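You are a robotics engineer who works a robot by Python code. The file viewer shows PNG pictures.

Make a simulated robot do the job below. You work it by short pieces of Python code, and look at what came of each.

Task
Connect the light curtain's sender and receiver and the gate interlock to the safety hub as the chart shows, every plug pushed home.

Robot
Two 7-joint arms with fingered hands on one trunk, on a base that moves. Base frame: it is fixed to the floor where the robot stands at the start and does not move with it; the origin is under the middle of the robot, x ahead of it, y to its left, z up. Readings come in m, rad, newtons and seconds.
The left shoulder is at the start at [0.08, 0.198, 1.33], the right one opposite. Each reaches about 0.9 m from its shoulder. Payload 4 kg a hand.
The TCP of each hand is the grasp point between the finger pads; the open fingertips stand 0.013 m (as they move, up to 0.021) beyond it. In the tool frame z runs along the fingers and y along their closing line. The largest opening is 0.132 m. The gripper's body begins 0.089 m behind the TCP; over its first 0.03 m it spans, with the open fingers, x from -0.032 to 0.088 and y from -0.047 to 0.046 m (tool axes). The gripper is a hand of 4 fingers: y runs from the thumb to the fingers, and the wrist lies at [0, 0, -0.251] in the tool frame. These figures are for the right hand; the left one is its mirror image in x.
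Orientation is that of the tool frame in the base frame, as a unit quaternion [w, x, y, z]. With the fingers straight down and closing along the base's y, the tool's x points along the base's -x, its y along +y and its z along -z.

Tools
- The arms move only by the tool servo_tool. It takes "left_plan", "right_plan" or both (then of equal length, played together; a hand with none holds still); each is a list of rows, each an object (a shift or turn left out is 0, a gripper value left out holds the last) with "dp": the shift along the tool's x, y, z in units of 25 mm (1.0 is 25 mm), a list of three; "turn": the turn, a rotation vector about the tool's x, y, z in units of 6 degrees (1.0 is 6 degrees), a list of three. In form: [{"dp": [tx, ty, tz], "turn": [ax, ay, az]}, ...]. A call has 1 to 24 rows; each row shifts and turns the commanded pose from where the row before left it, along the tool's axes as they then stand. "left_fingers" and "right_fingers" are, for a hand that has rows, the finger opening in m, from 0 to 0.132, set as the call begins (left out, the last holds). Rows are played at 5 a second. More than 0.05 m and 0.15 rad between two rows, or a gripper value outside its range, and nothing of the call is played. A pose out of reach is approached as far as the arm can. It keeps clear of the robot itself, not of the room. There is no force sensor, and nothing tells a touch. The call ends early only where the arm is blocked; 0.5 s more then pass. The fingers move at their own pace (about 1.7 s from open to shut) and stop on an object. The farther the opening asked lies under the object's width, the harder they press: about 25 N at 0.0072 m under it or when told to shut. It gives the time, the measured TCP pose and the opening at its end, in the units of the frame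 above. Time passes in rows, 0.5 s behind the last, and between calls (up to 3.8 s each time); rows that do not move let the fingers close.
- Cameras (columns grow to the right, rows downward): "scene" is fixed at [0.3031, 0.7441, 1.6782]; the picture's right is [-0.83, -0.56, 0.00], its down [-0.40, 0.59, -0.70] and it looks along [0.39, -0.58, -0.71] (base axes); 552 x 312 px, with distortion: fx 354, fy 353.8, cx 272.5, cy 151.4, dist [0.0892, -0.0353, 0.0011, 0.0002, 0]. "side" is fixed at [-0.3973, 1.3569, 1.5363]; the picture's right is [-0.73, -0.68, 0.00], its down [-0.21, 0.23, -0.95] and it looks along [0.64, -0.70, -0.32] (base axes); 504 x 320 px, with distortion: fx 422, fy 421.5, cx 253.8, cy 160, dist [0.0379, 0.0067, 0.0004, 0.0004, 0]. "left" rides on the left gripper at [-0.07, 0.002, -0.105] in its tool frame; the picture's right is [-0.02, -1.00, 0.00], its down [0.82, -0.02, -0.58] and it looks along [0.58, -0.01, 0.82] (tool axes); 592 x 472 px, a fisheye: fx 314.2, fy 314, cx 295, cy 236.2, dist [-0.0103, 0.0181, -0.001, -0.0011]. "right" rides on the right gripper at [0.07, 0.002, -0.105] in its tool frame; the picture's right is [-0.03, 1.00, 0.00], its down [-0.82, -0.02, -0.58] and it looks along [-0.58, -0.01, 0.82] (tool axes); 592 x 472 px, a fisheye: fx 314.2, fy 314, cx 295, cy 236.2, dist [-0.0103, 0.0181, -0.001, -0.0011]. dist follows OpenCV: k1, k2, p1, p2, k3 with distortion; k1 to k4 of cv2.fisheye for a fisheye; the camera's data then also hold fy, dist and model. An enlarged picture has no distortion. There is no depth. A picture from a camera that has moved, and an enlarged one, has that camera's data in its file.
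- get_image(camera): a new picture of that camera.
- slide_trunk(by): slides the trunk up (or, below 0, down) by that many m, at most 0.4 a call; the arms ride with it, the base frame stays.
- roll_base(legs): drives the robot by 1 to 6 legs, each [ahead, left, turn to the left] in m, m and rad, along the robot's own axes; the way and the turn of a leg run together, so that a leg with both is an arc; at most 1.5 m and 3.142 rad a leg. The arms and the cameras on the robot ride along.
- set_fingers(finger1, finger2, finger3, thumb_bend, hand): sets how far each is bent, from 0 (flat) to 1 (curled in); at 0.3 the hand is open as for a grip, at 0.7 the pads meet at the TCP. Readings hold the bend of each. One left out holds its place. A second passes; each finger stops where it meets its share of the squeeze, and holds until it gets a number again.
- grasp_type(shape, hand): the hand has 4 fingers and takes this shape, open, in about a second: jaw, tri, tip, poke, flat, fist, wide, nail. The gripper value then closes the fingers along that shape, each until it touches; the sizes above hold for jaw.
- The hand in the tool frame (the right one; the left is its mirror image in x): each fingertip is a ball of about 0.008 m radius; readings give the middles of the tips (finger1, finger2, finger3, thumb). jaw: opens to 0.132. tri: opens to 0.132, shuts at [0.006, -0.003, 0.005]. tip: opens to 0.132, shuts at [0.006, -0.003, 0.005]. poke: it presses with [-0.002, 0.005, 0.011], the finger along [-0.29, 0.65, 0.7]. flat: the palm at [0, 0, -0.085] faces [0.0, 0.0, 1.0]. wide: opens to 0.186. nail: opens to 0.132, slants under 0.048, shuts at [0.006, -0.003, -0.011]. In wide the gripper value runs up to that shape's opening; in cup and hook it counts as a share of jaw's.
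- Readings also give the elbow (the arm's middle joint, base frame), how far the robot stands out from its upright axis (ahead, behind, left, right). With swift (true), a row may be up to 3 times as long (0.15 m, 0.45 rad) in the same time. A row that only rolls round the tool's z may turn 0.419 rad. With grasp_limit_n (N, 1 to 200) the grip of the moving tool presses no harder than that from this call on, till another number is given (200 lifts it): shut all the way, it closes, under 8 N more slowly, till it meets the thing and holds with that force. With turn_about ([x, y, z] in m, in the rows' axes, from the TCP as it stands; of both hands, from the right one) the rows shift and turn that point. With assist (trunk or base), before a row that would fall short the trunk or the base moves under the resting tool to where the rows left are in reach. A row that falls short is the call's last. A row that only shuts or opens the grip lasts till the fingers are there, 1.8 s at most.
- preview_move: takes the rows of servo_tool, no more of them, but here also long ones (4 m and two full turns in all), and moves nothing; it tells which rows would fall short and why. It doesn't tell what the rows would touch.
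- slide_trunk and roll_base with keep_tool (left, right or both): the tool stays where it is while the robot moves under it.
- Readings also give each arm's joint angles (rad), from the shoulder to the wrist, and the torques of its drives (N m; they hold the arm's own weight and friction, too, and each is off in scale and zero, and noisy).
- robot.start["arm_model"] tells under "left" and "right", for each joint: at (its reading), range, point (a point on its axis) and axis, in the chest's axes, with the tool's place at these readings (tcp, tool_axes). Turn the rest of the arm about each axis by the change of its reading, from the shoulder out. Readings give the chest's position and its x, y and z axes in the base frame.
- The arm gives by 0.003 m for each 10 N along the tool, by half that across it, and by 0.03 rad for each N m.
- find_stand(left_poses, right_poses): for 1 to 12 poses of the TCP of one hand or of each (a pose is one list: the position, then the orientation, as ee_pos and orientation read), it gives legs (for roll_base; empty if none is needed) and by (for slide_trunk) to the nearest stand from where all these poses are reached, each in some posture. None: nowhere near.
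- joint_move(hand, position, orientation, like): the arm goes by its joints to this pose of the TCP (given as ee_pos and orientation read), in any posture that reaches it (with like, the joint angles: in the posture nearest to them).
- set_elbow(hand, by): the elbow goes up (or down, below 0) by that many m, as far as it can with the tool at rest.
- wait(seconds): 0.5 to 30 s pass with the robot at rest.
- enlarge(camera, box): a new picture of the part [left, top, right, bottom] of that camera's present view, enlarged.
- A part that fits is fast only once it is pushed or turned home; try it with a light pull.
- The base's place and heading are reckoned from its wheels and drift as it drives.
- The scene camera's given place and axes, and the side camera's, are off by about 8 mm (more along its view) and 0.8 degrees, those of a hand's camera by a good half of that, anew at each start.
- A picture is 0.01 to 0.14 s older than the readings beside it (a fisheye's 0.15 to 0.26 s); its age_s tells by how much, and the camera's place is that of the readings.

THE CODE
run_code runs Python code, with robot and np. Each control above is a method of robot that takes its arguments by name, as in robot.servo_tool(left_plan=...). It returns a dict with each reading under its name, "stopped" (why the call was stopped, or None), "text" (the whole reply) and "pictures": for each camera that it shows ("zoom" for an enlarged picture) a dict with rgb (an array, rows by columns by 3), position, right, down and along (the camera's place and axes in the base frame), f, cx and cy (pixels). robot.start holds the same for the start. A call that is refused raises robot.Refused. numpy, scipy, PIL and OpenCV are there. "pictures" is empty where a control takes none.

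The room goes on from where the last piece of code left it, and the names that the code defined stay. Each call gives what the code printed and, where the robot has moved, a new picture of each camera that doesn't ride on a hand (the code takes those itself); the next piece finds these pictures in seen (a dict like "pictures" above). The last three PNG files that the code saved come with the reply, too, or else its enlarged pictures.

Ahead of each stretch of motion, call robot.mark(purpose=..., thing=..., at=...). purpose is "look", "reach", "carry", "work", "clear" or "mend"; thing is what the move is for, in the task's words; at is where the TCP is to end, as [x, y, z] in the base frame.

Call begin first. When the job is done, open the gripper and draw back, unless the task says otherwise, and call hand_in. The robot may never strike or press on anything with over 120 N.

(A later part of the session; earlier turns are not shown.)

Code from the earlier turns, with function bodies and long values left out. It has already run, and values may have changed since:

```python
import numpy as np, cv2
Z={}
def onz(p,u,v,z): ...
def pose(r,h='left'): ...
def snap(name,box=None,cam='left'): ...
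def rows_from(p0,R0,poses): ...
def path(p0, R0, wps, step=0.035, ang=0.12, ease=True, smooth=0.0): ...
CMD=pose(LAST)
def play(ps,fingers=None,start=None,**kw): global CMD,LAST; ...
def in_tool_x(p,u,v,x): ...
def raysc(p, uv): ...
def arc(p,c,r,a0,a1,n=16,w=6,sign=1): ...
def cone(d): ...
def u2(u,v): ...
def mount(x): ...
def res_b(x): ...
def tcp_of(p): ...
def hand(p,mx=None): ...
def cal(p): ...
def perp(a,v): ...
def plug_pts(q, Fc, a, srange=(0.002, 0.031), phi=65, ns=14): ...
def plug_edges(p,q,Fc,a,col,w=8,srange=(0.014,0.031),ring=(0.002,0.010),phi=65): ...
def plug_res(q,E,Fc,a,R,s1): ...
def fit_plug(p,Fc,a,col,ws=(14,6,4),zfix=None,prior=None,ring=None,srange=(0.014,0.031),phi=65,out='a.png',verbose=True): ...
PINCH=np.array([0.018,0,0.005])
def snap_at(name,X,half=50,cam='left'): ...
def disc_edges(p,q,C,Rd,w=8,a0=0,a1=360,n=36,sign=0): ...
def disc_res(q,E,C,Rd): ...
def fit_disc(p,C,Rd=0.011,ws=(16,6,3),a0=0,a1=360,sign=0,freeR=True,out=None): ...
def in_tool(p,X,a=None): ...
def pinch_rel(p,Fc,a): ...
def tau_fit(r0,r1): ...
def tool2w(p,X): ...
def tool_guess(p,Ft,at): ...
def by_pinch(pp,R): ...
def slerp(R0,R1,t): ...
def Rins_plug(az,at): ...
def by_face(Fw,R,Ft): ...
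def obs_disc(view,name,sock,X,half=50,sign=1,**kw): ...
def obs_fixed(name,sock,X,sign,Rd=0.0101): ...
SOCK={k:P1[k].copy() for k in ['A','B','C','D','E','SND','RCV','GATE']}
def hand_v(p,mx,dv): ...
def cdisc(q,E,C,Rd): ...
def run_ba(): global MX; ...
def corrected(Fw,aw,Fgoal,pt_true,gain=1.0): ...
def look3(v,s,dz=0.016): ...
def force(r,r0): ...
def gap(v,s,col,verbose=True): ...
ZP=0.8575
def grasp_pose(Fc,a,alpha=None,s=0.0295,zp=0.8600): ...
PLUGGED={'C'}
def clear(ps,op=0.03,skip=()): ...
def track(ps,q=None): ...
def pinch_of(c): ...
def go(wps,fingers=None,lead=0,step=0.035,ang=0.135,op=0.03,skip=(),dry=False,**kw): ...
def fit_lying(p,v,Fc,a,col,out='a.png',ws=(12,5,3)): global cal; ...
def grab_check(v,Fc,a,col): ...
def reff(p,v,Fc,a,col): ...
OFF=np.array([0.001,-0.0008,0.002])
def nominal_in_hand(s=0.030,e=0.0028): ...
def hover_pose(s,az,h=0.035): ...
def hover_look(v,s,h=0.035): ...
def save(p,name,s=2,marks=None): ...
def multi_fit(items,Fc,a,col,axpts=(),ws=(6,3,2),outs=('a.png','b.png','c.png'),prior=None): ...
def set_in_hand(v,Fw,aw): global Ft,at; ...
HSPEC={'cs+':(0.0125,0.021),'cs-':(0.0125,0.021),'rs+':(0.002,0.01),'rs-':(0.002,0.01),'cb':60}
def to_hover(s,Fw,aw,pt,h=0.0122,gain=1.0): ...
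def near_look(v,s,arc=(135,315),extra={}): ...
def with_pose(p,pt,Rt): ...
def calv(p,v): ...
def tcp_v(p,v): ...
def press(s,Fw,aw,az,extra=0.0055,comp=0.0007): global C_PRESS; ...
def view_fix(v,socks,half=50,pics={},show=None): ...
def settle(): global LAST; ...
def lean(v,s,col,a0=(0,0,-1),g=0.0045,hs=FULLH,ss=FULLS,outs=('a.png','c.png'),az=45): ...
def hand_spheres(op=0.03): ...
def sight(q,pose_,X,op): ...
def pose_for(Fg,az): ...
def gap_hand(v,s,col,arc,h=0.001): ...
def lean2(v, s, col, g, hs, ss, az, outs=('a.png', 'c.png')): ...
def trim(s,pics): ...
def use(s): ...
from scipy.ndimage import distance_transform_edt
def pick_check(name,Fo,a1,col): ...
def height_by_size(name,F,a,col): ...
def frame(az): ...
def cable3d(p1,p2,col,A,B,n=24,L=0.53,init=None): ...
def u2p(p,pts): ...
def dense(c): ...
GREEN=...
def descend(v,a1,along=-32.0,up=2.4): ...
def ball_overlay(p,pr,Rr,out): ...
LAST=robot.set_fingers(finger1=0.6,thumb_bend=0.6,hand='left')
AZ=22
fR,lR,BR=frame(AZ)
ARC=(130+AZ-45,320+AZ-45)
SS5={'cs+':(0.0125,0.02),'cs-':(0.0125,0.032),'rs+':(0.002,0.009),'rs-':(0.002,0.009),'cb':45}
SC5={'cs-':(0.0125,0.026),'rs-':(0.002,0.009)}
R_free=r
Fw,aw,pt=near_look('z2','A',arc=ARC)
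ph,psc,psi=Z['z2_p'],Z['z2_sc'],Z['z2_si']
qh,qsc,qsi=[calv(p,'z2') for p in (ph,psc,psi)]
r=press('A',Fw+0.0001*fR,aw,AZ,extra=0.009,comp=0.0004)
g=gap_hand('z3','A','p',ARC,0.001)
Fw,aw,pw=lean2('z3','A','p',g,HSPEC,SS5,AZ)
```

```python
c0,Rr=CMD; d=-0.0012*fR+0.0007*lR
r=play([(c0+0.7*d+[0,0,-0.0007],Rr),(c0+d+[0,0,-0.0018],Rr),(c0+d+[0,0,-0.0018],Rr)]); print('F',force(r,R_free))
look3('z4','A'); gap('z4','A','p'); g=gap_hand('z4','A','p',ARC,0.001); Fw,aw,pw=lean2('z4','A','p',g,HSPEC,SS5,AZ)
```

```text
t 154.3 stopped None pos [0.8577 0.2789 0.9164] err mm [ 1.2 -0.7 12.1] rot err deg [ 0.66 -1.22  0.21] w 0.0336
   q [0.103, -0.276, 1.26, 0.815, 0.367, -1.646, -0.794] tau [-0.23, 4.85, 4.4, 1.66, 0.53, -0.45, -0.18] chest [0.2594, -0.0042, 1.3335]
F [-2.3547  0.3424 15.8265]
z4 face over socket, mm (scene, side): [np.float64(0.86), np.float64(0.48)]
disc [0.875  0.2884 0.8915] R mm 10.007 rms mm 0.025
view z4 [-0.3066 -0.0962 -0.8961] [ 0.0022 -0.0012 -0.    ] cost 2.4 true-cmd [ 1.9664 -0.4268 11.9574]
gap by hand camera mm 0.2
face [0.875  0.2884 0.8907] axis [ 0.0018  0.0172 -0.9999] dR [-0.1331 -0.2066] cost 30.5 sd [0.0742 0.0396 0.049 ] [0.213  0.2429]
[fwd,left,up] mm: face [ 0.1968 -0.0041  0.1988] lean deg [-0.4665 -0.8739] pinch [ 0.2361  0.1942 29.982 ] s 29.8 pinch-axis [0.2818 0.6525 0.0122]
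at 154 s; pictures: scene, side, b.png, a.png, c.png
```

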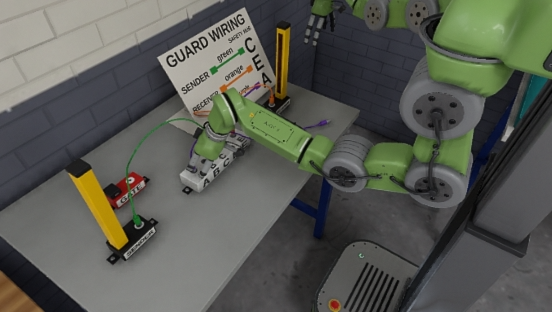

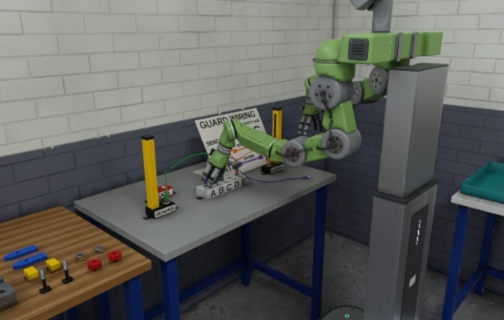

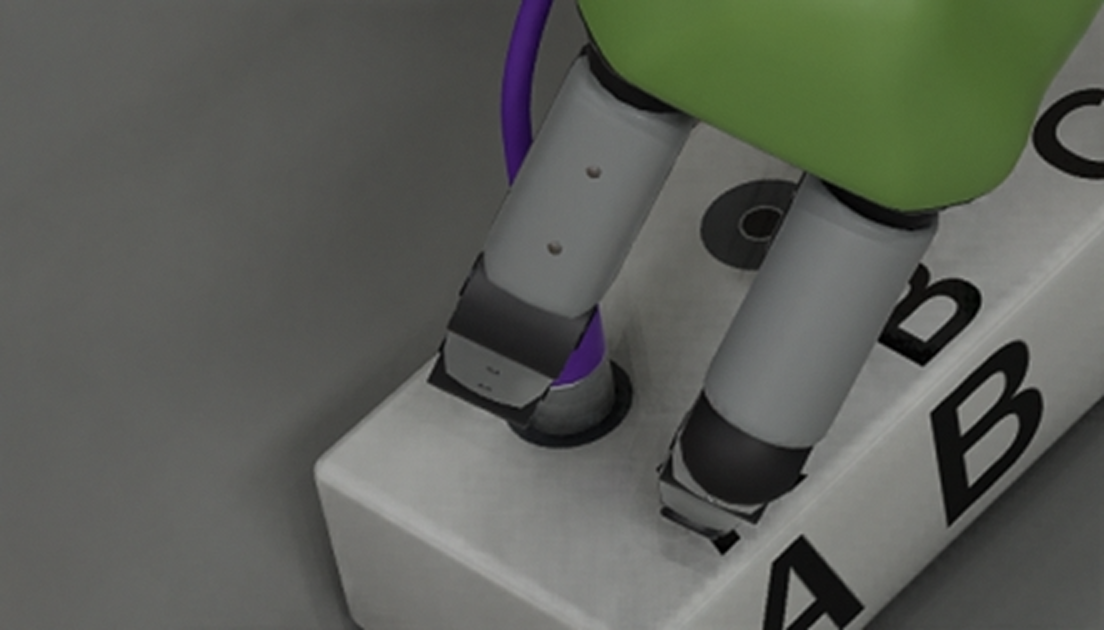

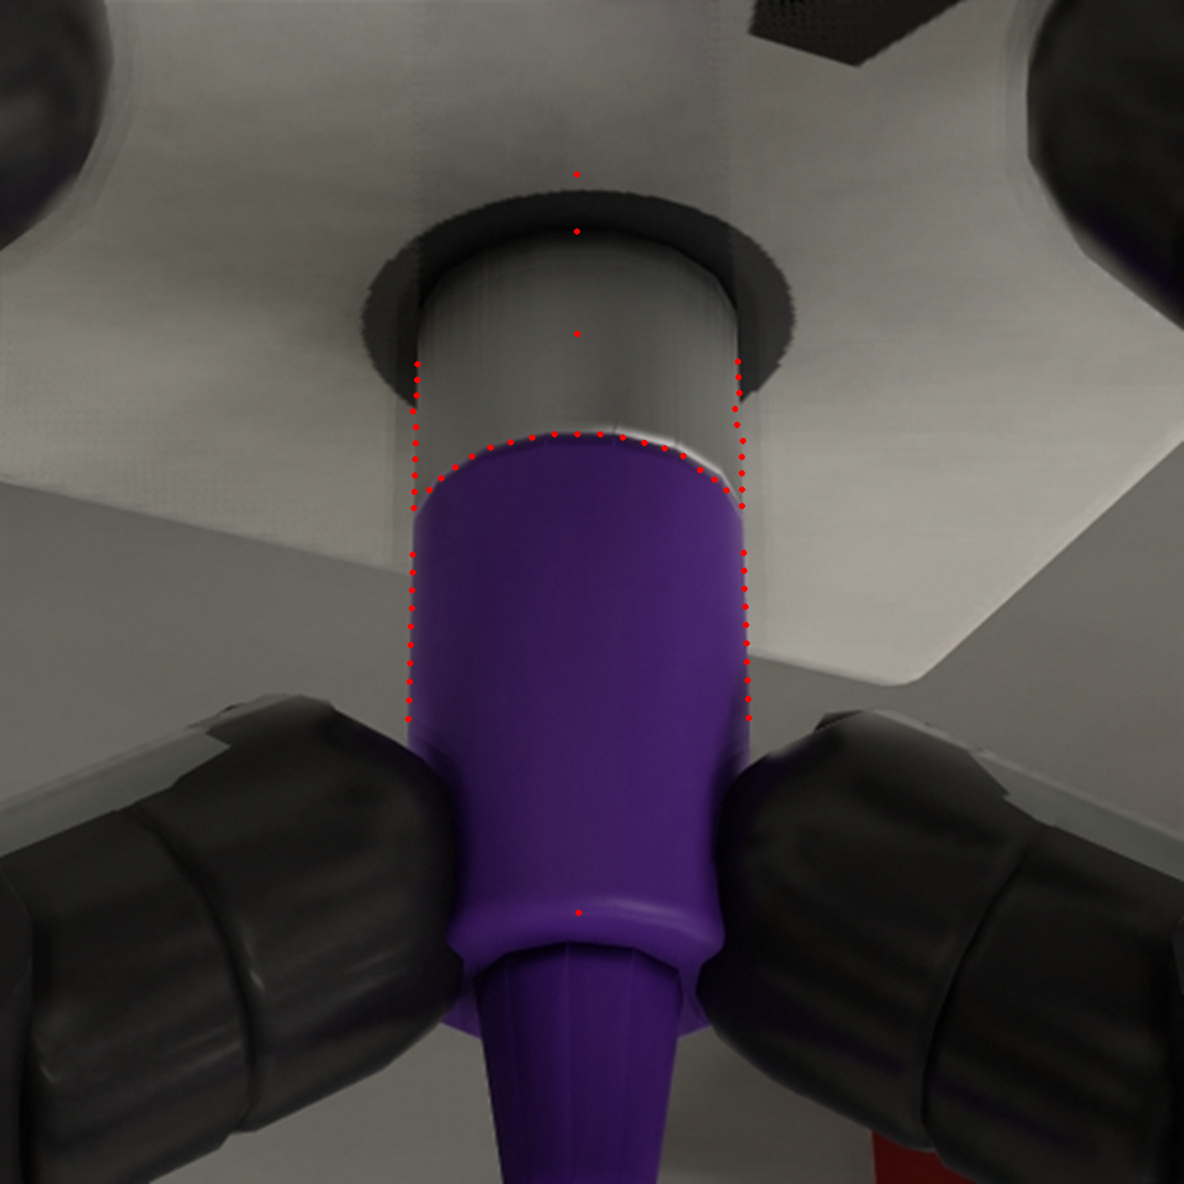

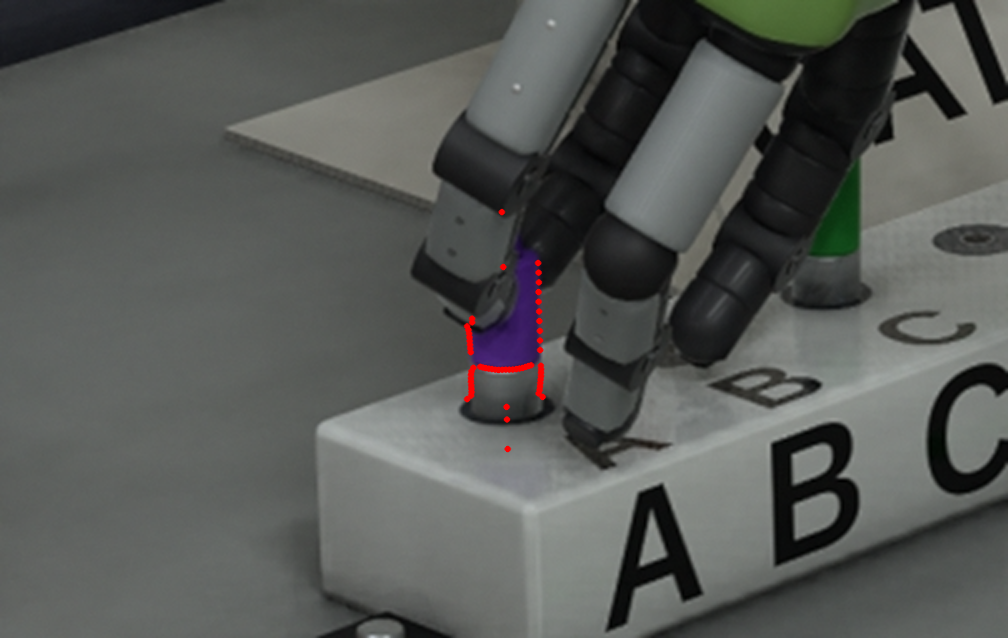

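```python
c0,Rr=CMD
robot.mark(purpose='work',thing='light pull on the purple plug in socket A',at=(c0+[0,0,0.0135]).tolist())
r=play([(c0+0.0005*fR+[0,0,0.005],Rr),(c0+0.0013*fR+[0,0,0.0105],Rr),(c0+0.0017*fR+[0,0,0.0135],Rr)]); print('F',force(r,R_free))
look3('z5','A'); gap('z5','A','p'); PLUGGED.add('A'); use(None)
pw_=snap('pR_w',[295,108,345,136],'scene'); im=pw_['rgb'].astype(float); m=(im[...,2]>im[...,1]*1.8)&(im[...,0]>im[...,1]*1.3)&(im[...,2]>50)
dt=distance_transform_edt(m); vv,uu=np.nonzero(dt>0.6*dt.max()); X=np.array([onz(cal(pw_),u,v,ZP) for u,v in zip(uu[::5],vv[::5])]); c=X.mean(0); a=np.linalg.svd(X-c)[2][0]; a*=-np.sign(a[1]); print(c,a)
p=snap_at('pR_sc',c,16,'scene'); F_pR,a_pR,_=fit_plug(p,c+0.0225*a,a,'p',ws=(25,12,5,3),zfix=ZP,out='a.png')
save(snap('w_sc',[170,90,350,192],'scene'),'b.png'); save(snap('w_si',[190,135,320,217],'side'),'c.png')
```

```text
t 155.2 stopped None pos [0.8578 0.2793 0.9179] err mm [-0.3 -1.   0.1] rot err deg [0.15 0.24 0.16] w 0.0336
   q [0.106, -0.267, 1.274, 0.801, 0.387, -1.681, -0.787] tau [0.91, 17.98, 13.26, 8.35, -0.26, 0.41, -0.14] chest [0.2642, -0.0023, 1.3336]
F [-0.3833 -0.4107 -2.6268]
z5 face over socket, mm (scene, side): [np.float64(0.76), np.float64(0.46)]
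[ 0.6813 -0.154   0.8575] [-0.4386 -0.8987  0.    ]
plug face [ 0.6708 -0.1732  0.8575] axis [-0.4636 -0.886   0.    ] rms mm 0.161
at 155 s; pictures: scene, side, a.png, b.png, c.png
```

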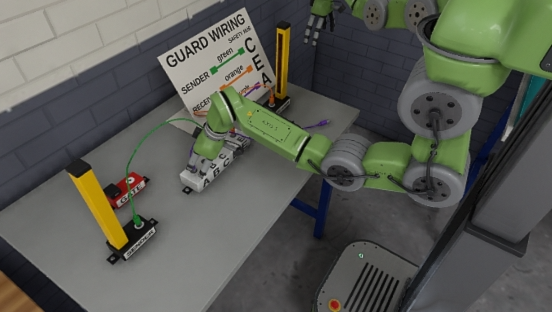

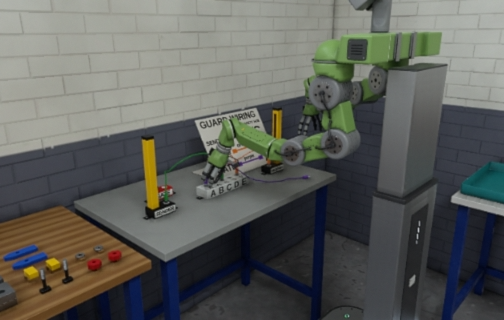

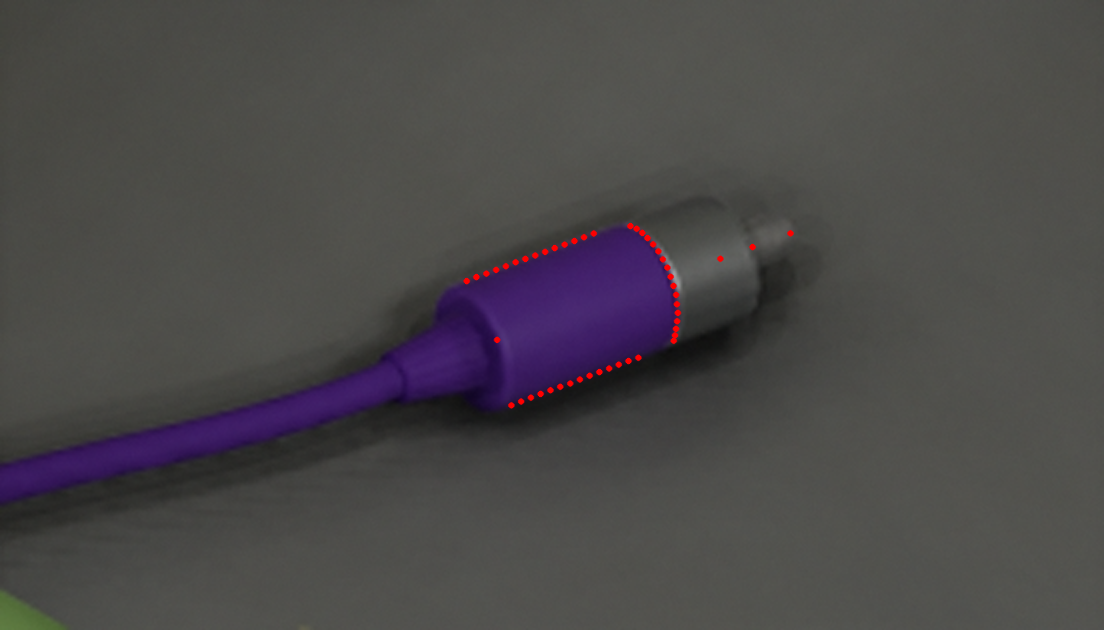

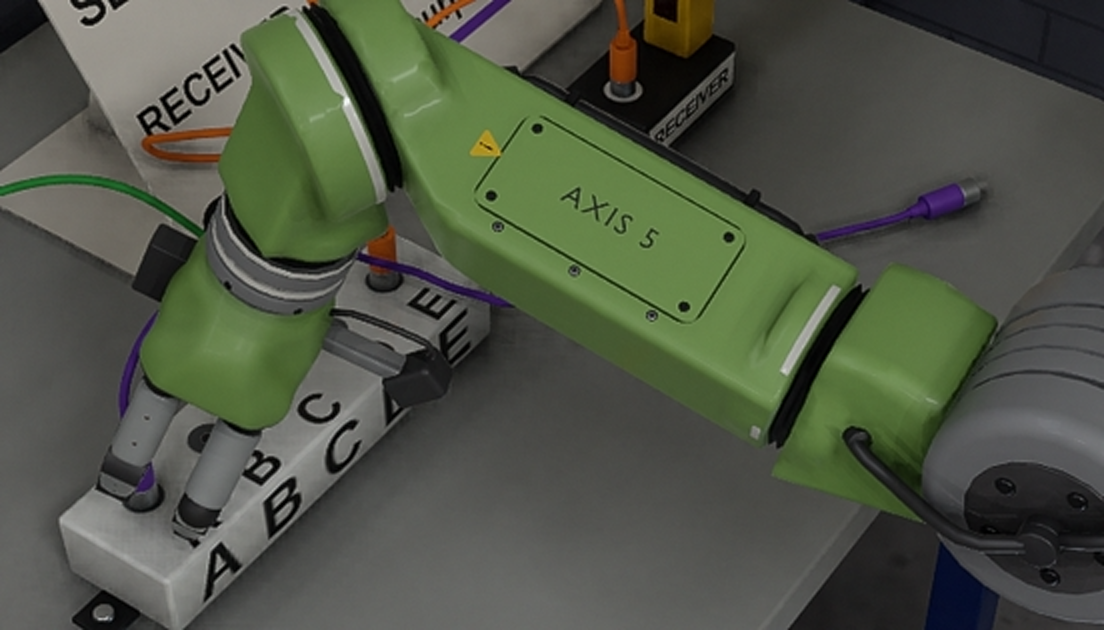

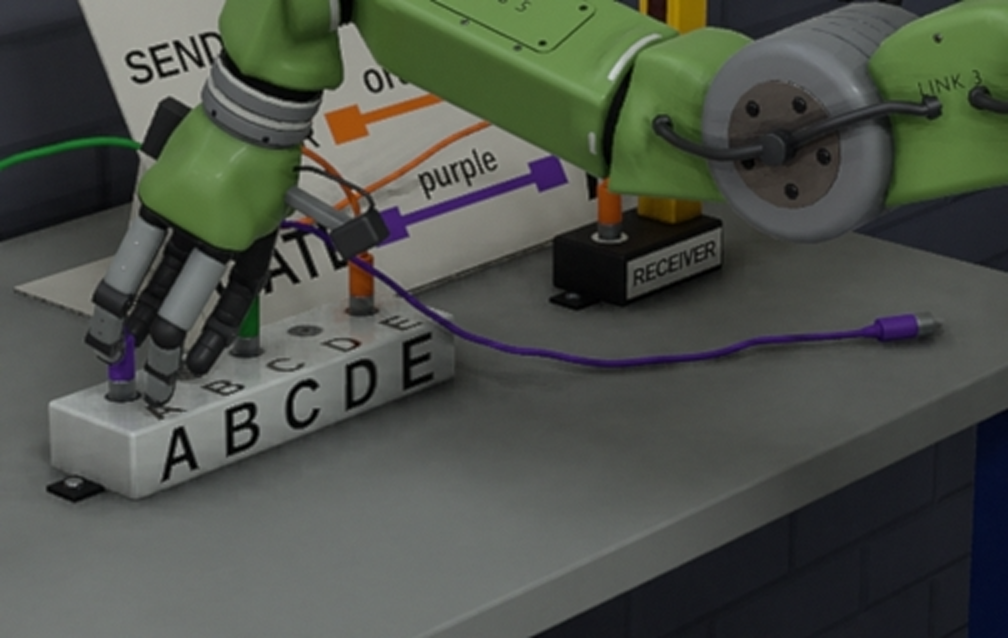

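```python
G=grasp_pose(F_pR,a_pR,zp=0.8590); Ft0,at0=nominal_in_hand(e=0.0012)
Rr=CMD[1]; w1=(CMD[0]-0.06*Rr[:,2],Rr); pre=(G[0]+[0,0,0.026]-OFF,G[1])
w2=(np.array([0.755,0.19,1.005]),slerp(Rr,G[1],0.22)); w3=(np.array([0.685,-0.10,0.955]),slerp(Rr,G[1],0.92))
ps=[CMD]+path(*CMD,[w1,w2,w3,pre],step=0.042,ang=0.135); print(len(ps),clear(ps+[G])); q1,*rest=track(ps+[G]); print(q1,rest)
print(robot.preview_move(left_plan=rows_from(*CMD,ps+[G]))['text'][:200])
def cable_clear(ps,C,op):
    HS=hand_spheres(op); D=dense(C); out=[]
    for p_,R_ in ps:
        X=p_+HS[:,:3]@R_.T; d=np.linalg.norm(X[:,None]-D[None],axis=2).min(1)-HS[:,3]-0.002; out.append((int(d.min()*1e3),int(d.argmin())))
    return out
for az in (10,22,35):
    R=Rins_plug(az,at0); home=(SOCK['GATE']-R@Ft0,R)
    up=(G[0]+[0.003,0.006,0.045],G[1]); m1=(np.array([0.72,0.03,0.995]),slerp(G[1],R,0.6)); m2=(np.array([0.77,0.33,0.975]),R); m3=(np.array([0.87,0.385,0.955]),R); hov=(home[0]+[0,0,0.03],R)
    ps2=path(*G,[up,m1,m2,m3,hov,home],step=0.04,ang=0.135); q2,*rest=track(ps2,q1)
    print(az,len(ps2),q2,rest,clear(ps2,(0.012,0.034)),clear([home],(0.03,0.03)))
    print('   green',cable_clear(ps2[-10:],GREEN,(0.012,0.034)))
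    for h in (0.002,0.012): print('   ',h,sight(q2,home,SOCK['GATE']+[0,0,h],(0.012,0.034)))
```

```text
18 {'table': (np.float64(-0.5), 18, [0.018, 0.023, 0.005]), 'hub': (np.float64(6.3), 0, [-0.018, 0.023, 0.005]), 'plugC': (np.float64(22.2), 0, [-0.018, 0.042, -0.032]), 'plugA': (np.float64(3.1), 0, [0.018, -0.023, 0.005])}
[-0.311   0.1789  0.6692  0.5016  1.7672 -1.9958  0.3892] [np.float64(0.0), array([0.51, 0.14, 1.08]), array([0.79, 0.05, 0.98])]
every row is in reach
left fingertips at the last pose, as now bent (base frame): [[0.701, -0.172, 0.893], [0.696, -0.151, 0.861], [0.674, -0.14, 0.861], [0.658, -0.149, 0.893]]
10 25 [ 0.3549  0.6099  0.4094  0.6845  0.5208 -1.5179 -1.3147] [np.float64(0.0), array([0.58, 0.29, 1.14]), array([0.87, 0.39, 1.14])] {'table': (np.float64(20.7), 0, [0.018, 0.014, 0.005]), 'gate': (np.float64(6.5), 24, [-0.018, 0.025, 0.005]), 'gatehead': (np.float64(10.9), 24, [0.018, -0.03, -0.009])} {'gate': (np.float64(6.5), 0, [-0.018, 0.023, 0.005]), 'gatehead': (np.float64(5.5), 0, [0.018, -0.033, -0.004])}
   green [(109, 3), (124, 3), (130, 15), (95, 15), (61, 15), (30, 17), (1, 17), (-7, 43), (-7, 45), (0, 46)]
    0.002 {'scene': (np.float64(-7.5), 45), 'side': (np.float64(-8.5), 38)}
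    0.012 {'scene': (np.float64(-2.0), 45), 'side': (np.float64(-8.2), 41)}
22 25 [ 0.3083  0.5966  0.4305  0.6764  0.4053 -1.5103 -1.0524] [np.float64(0.0), array([0.59, 0.27, 1.14]), array([0.88, 0.37, 1.14])] {'table': (np.float64(20.3), 0, [0.018, 0.014, 0.005]), 'gate': (np.float64(7.2), 24, [-0.018, 0.025, 0.005]), 'gatehead': (np.float64(12.8), 24, [0.018, -0.03, -0.009])} {'gate': (np.float64(6.4), 0, [-0.018, 0.023, 0.005]), 'gatehead': (np.float64(7.2), 0, [0.018, -0.033, -0.004])}
   green [(109, 3), (126, 3), (125, 27), (96, 15), (62, 15), (33, 15), (5, 15), (-7, 1), (-7, 5), (-3, 21)]
    0.002 {'scene': (np.float64(2.7), 43), 'side': (np.float64(0.6), 39)}
    0.012 {'scene': (np.float64(0.3), 12), 'side': (np.float64(1.1), 39)}
35 24 [ 0.2592  0.6335  0.4109  0.6381  0.2884 -1.5164 -0.7627] [np.float64(0.0), array([0.6 , 0.26, 1.15]), array([0.89, 0.34, 1.14])] {'table': (np.float64(21.0), 0, [0.018, 0.014, 0.005]), 'gate': (np.float64(9.4), 23, [-0.018, 0.025, 0.005]), 'gatehead': (np.float64(16.0), 23, [0.018, -0.03, -0.009]), 'plugA': (np.float64(29.6), 18, [-0.018, 0.04, -0.009])} {'gate': (np.float64(8.4), 0, [-0.018, 0.023, 0.005]), 'gatehead': (np.float64(10.4), 0, [0.018, -0.033, -0.004])}
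   green [(105, 3), (116, 27), (121, 27), (105, 14), (70, 15), (39, 15), (12, 15), (-9, 1), (-9, 5), (-10, 6)]
    0.002 {'scene': (np.float64(0.7), 15), 'side': (np.float64(12.2), 12)}
    0.012 {'scene': (np.float64(-3.6), 17), 'side': (np.float64(3.2), 12)}
at 155 s; pictures: scene, side
```

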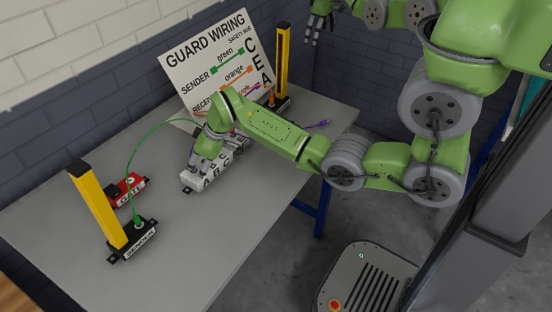

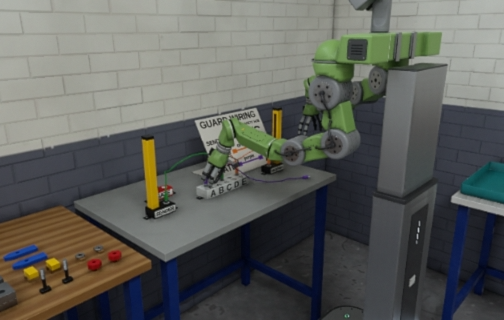

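```python
robot.mark(purpose='clear',thing='purple plug in socket A',at=w1[0].tolist())
robot.mark(purpose='reach',thing='purple cable, plug for the gate interlock',at=pre[0].tolist())
r=play(ps,fingers=0.03); settle(); print(LAST['left_bend'],LAST['left_fingertips'])
p=snap_at('pR1',F_pR-0.015*a_pR,60); F1,a1,_=fit_plug(p,F_pR,a_pR,'p',ws=(60,30,10,5,3),zfix=ZP,ring=None,out='a.png'); print('scene said',F_pR,a_pR)
print('cam tcp - reading',(tcp_of(p)[0]-pose(LAST)[0])*1e3,'reading-cmd',(pose(LAST)[0]-CMD[0])*1e3)
save(snap('x'),'b.png',s=1)
use('A'); look=snap_at('Af_si',SOCK['A']+[0,0,0.02],25,'side'); l2=snap_at('Af_sc',SOCK['A']+[0,0,0.02],30,'scene'); gap('Af','A','p'); save(look,'c.png',s=1); use(None)
```

```text
t 160.3 stopped None pos [ 0.6837 -0.149   0.9022] err mm [ 1.6 -0.   0.8] rot err deg [ 0.32 -0.03  0.14] w 0.03
   q [-0.305, 0.075, 0.988, 0.298, 1.763, -1.998, 0.398] tau [0.81, 17.79, 11.0, 6.24, 0.87, 0.24, -0.11] chest [0.2649, -0.0041, 1.3293]
[0.61, 0.61, 0.61, 0.61] [[-0.0181, 0.0232, 0.005], [0.0177, 0.0233, 0.0053], [0.0181, -0.0235, 0.0054], [-0.0184, -0.0234, 0.0043]]
plug face [ 0.6689 -0.1769  0.8575] axis [-0.4639 -0.8859  0.0001] rms mm 0.034
scene said [ 0.6708 -0.1732  0.8575] [-0.4636 -0.886   0.    ]
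cam tcp - reading [ 0.0899 -0.2903  1.8067] reading-cmd [1.5011 0.0857 0.7734]
Af face over socket, mm (scene, side): [np.float64(0.84), np.float64(0.52)]
at 161 s; pictures: scene, side, a.png, b.png, c.png
```

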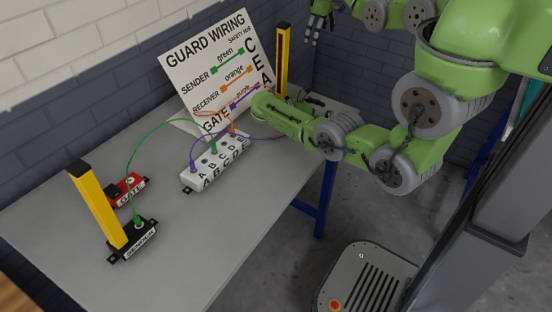

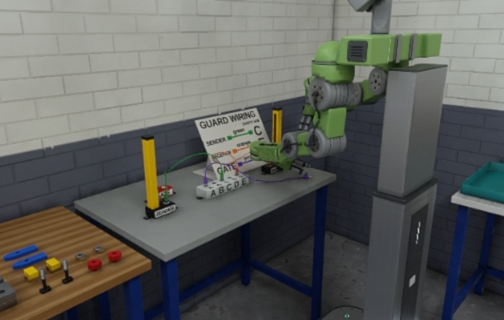

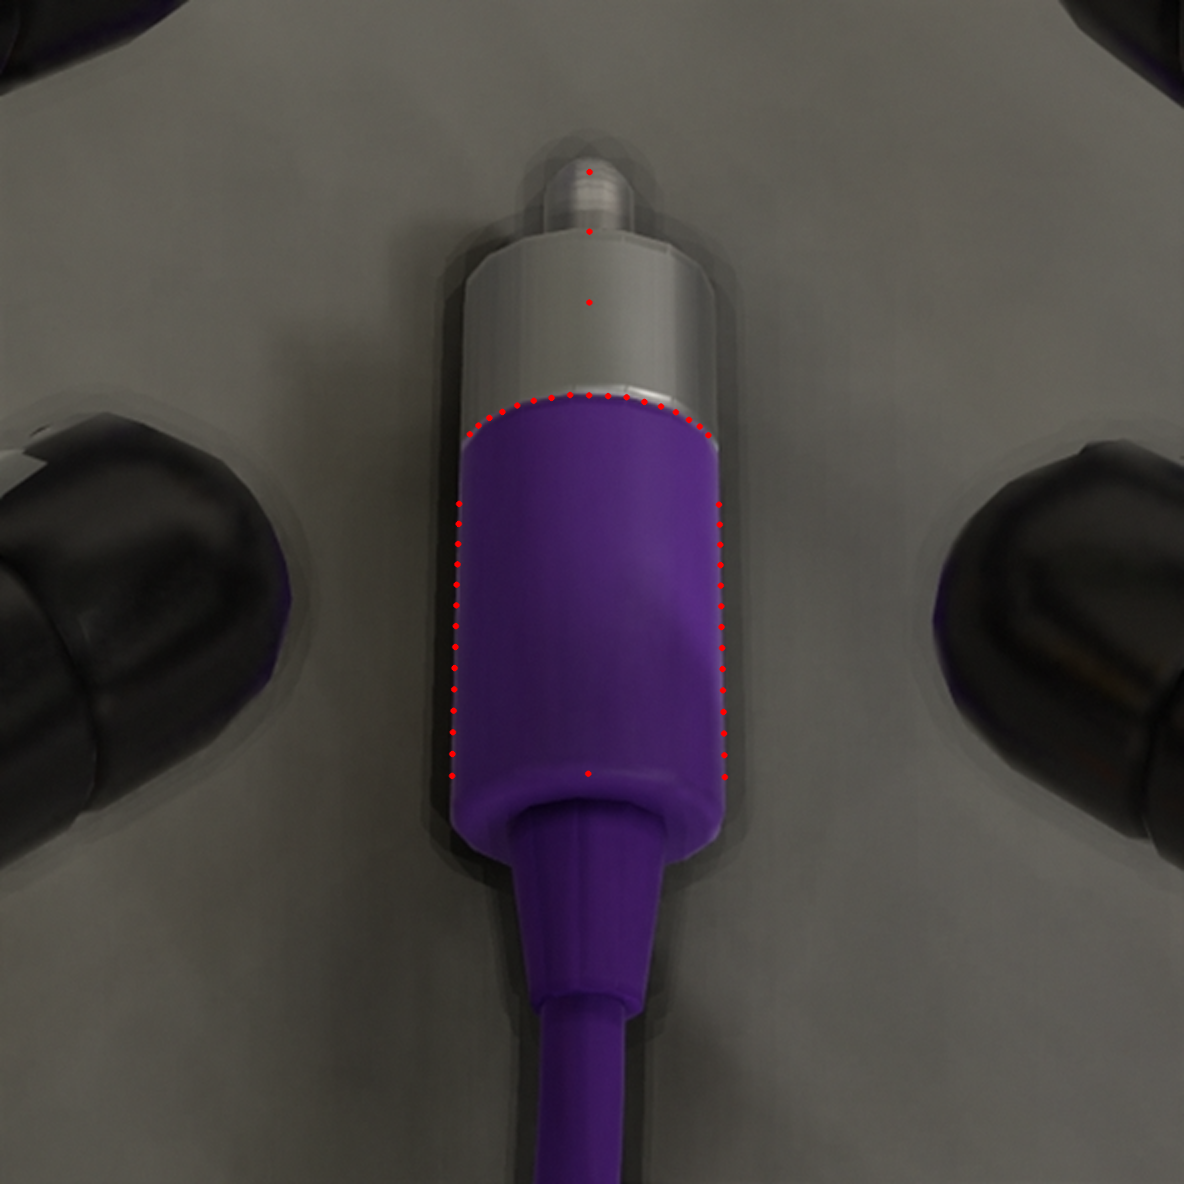

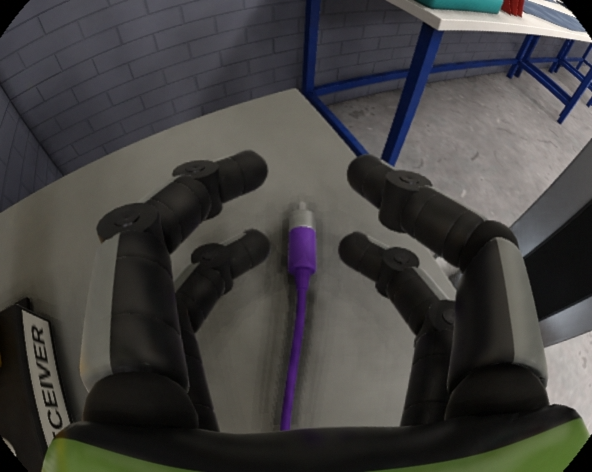

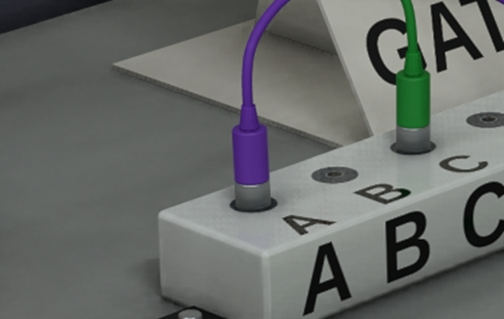

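```python
pr,Rr=pose(LAST)
psi=snap_at('pR1_si',F1-0.025*a1+[0,0,0.02],16,'side'); ball_overlay(psi,pr,Rr,'a.png')
Fs,as_=F1,a1
print('by size',height_by_size('pR1',F1,a1,'p'))
pt,Rt=tcp_of(Z['pR1']); B=np.array([a1,[-a1[1],a1[0],0],[0,0,1]]); print('by cam pose',B@(pt+Rt@PINCH-F1)*1e3)
q=cal(psi); save(psi,'b.png',marks=np.vstack([plug_pts(q,F1,a1)[k][0] for k in ('s+','s-','cb')]))
```

```text
pR1 pinch rel face by size [-35.0138   0.1835  28.8192]
by size [-35.0138   0.1835  28.8192]
by cam pose [-34.5705   0.1794  28.101 ]
at 161 s; pictures: a.png, b.png
```

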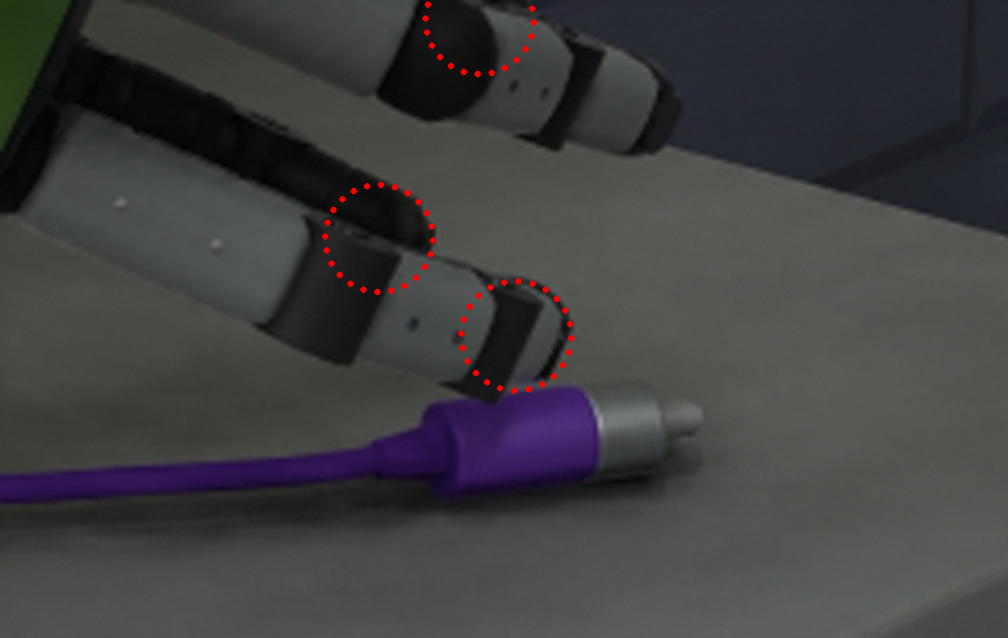

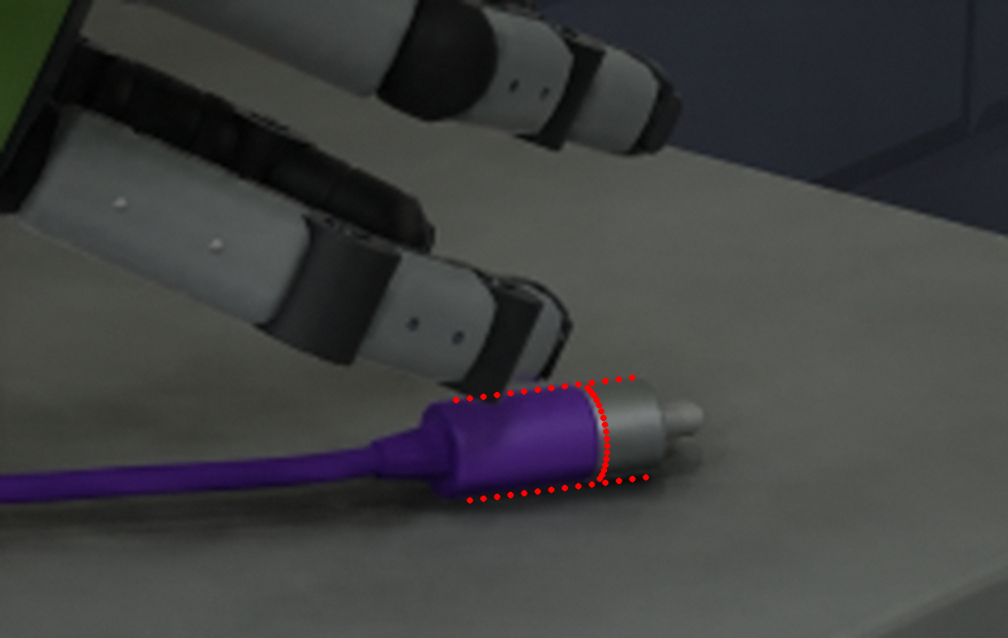

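```python
robot.mark(purpose='reach',thing='purple cable, plug for the gate interlock',at=grasp_pose(F1,a1)[0].tolist())
r=descend(np.array([-33.8,0.18,26.9]),a1,along=-30.2,up=1.3)
F2,a2=pick_check('pR2',F1,a1,'p'); v=height_by_size('pR2',F2,a2,'p')
psi=snap_at('pR2_si',F2-0.025*a2,16,'side'); ball_overlay(psi,*pose(LAST),'b.png')
```

```text
goal [ 0.6801 -0.1519  0.8758] {'table': (np.float64(-0.1), 0, [0.018, -0.023, 0.005])}
t 161.9 stopped None pos [ 0.681  -0.1513  0.8782] err mm [0.9 0.6 2.4] rot err deg [ 0.21 -0.31  0.49] w 0.03
   q [-0.312, 0.124, 0.883, 0.288, 1.74, -1.948, 0.311] tau [0.54, 18.19, 11.03, 6.68, 0.75, 0.35, -0.07] chest [0.265, -0.004, 1.3293]
far tips [ 0.703  -0.1596  0.86  ] [ 0.6615 -0.1381  0.8594]
plug face [ 0.6697 -0.1753  0.8575] axis [-0.4664 -0.8846  0.0001] rms mm 0.156
cam tcp [ 0.6823 -0.1525  0.8766] pinch rel face [along,left,up] [-29.2327   0.424    0.6575] yaw off -0.3875923118399301
pR2 pinch rel face by size [-31.4157   0.6662   3.7073]
at 162 s; pictures: scene, side, a.png, b.png
```

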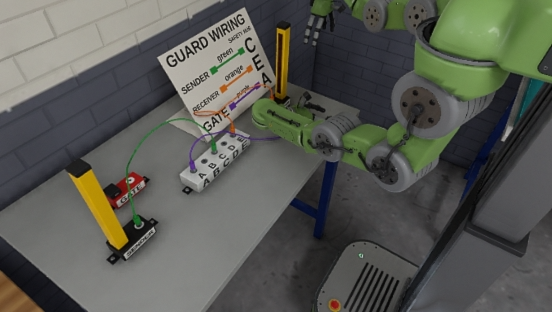

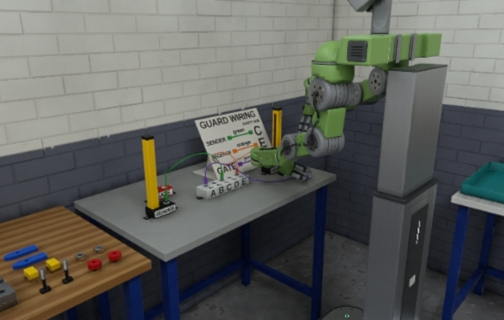

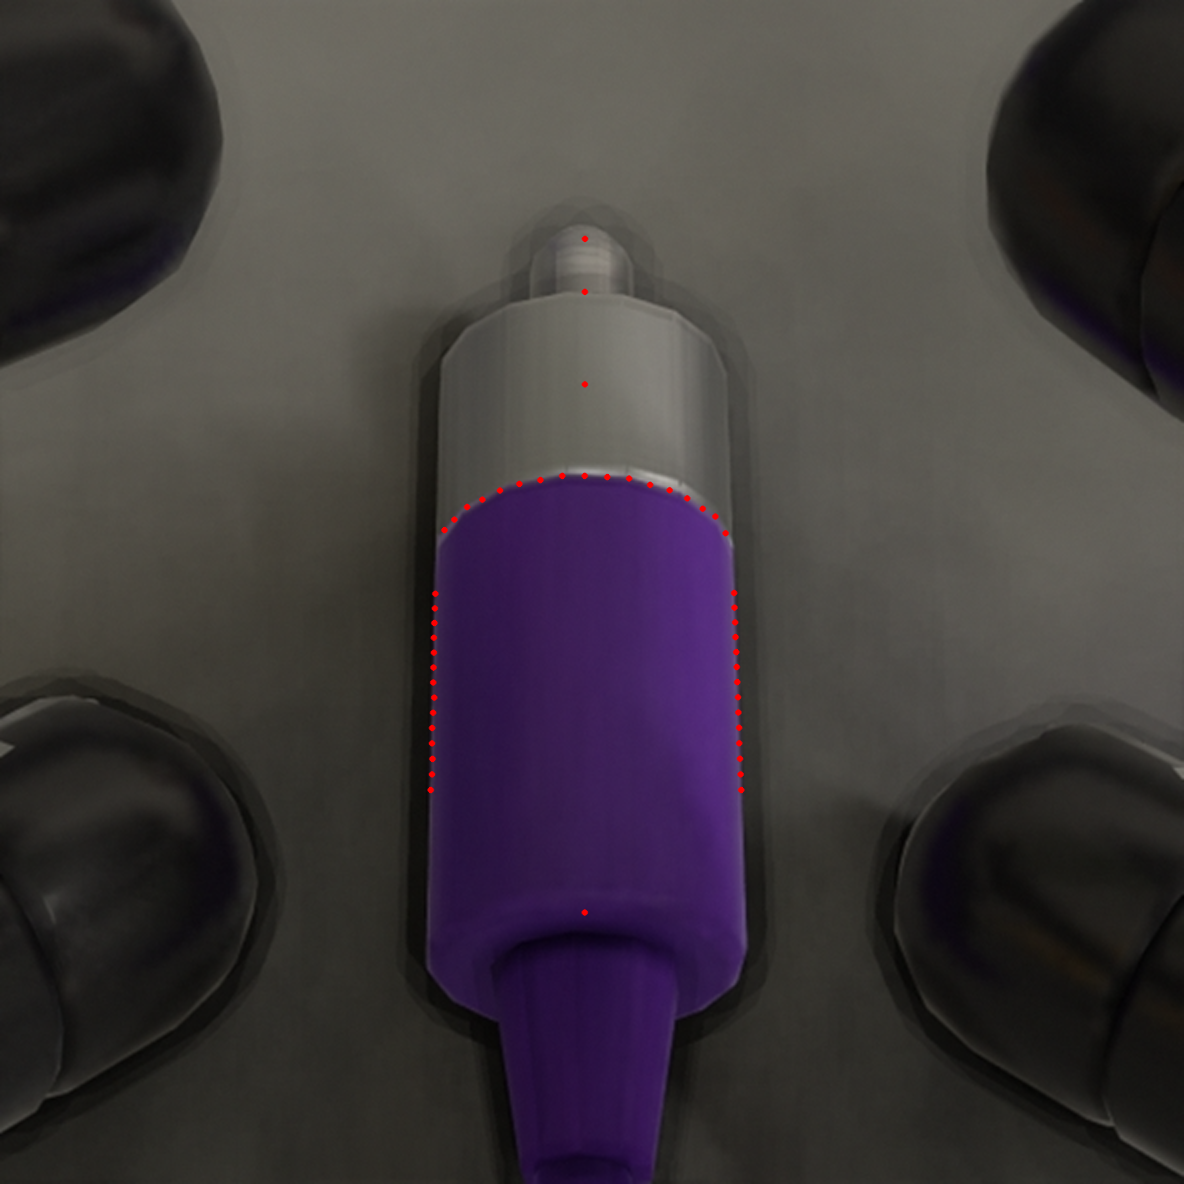

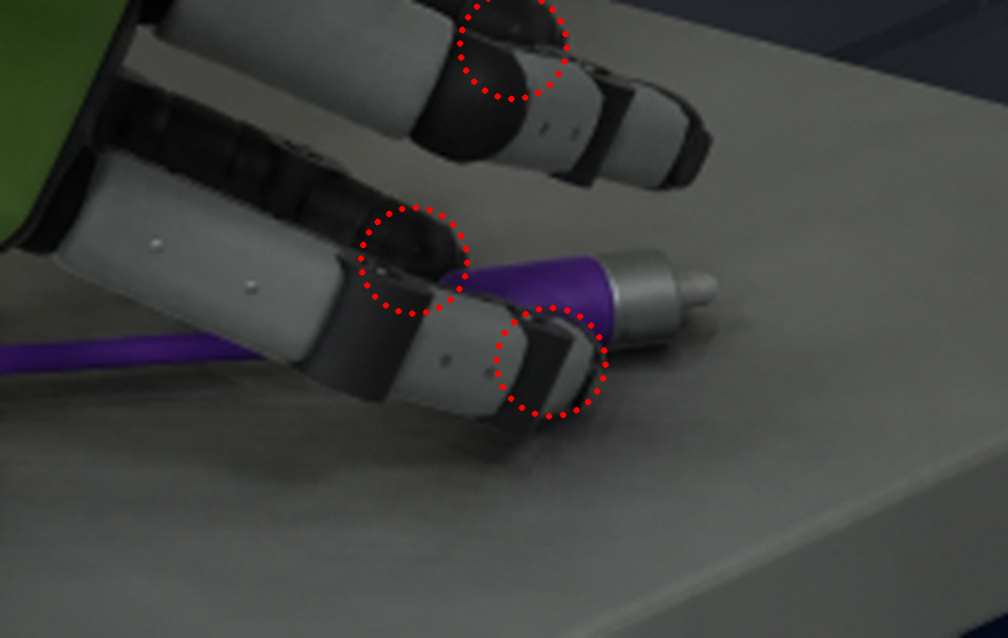

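```python
r=play([CMD],fingers=0.0); print(r['left_bend'],r['left_fingertips'])
LAST=robot.set_fingers(finger1=0.6,thumb_bend=0.6,hand='left'); print(LAST['t'],LAST['left_bend'],LAST['left_fingertips'],LAST['left_ee_pos'])
p=snap_at('pR3',F2-0.015*a2,60); F5,a5,_=fit_plug(p,F2,a2,'p',ws=(25,10,5,3),zfix=ZP,ring=None,srange=(0.013,0.021),out='a.png'); pt,Rt=tcp_of(p)
F5,a5,_=fit_plug(p,F5,a5,'p',ws=(5,3),zfix=ZP+pt[2]-0.8772,ring=None,srange=(0.013,0.021),out='a.png'); Ft,at=Rt.T@(F5-pt),Rt.T@a5; print(Ft,at,pt)
save(snap('w_sc',[110,90,350,226],'scene'),'b.png'); save(snap('w_si',[150,125,320,233],'side'),'c.png')
```

```text
t 164.0 stopped None pos [ 0.6811 -0.1513  0.8784] err mm [1.  0.6 2.6] rot err deg [ 0.16 -0.23  0.46] w 0.0049
   q [-0.312, 0.124, 0.885, 0.29, 1.74, -1.948, 0.311] tau [0.11, 18.84, 10.77, 6.33, 0.86, 0.26, -0.12] chest [0.2649, -0.004, 1.3293]
[0.72, 0.69, 0.68, 0.71] [[-0.0182, 0.0043, 0.0038], [0.0188, 0.0114, 0.0033], [0.018, -0.0128, 0.004], [-0.0181, -0.0056, 0.0031]]
165.0 [0.61, 0.69, 0.68, 0.59] [[-0.0184, 0.0227, 0.0049], [0.0188, 0.0114, 0.0033], [0.018, -0.0128, 0.004], [-0.0176, -0.0257, 0.0043]] [0.6812, -0.1513, 0.8784]
plug face [ 0.6695 -0.1737  0.8575] axis [-0.4726 -0.8813  0.0001] rms mm 0.083
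plug face [ 0.6693 -0.174   0.857 ] axis [-0.4723 -0.8814  0.0001] rms mm 0.062
[ 0.0071 -0.0018  0.0311] [-0.4261 -0.0142  0.9046] [ 0.6824 -0.1525  0.8767]
at 165 s; pictures: scene, side, a.png, b.png, c.png
```

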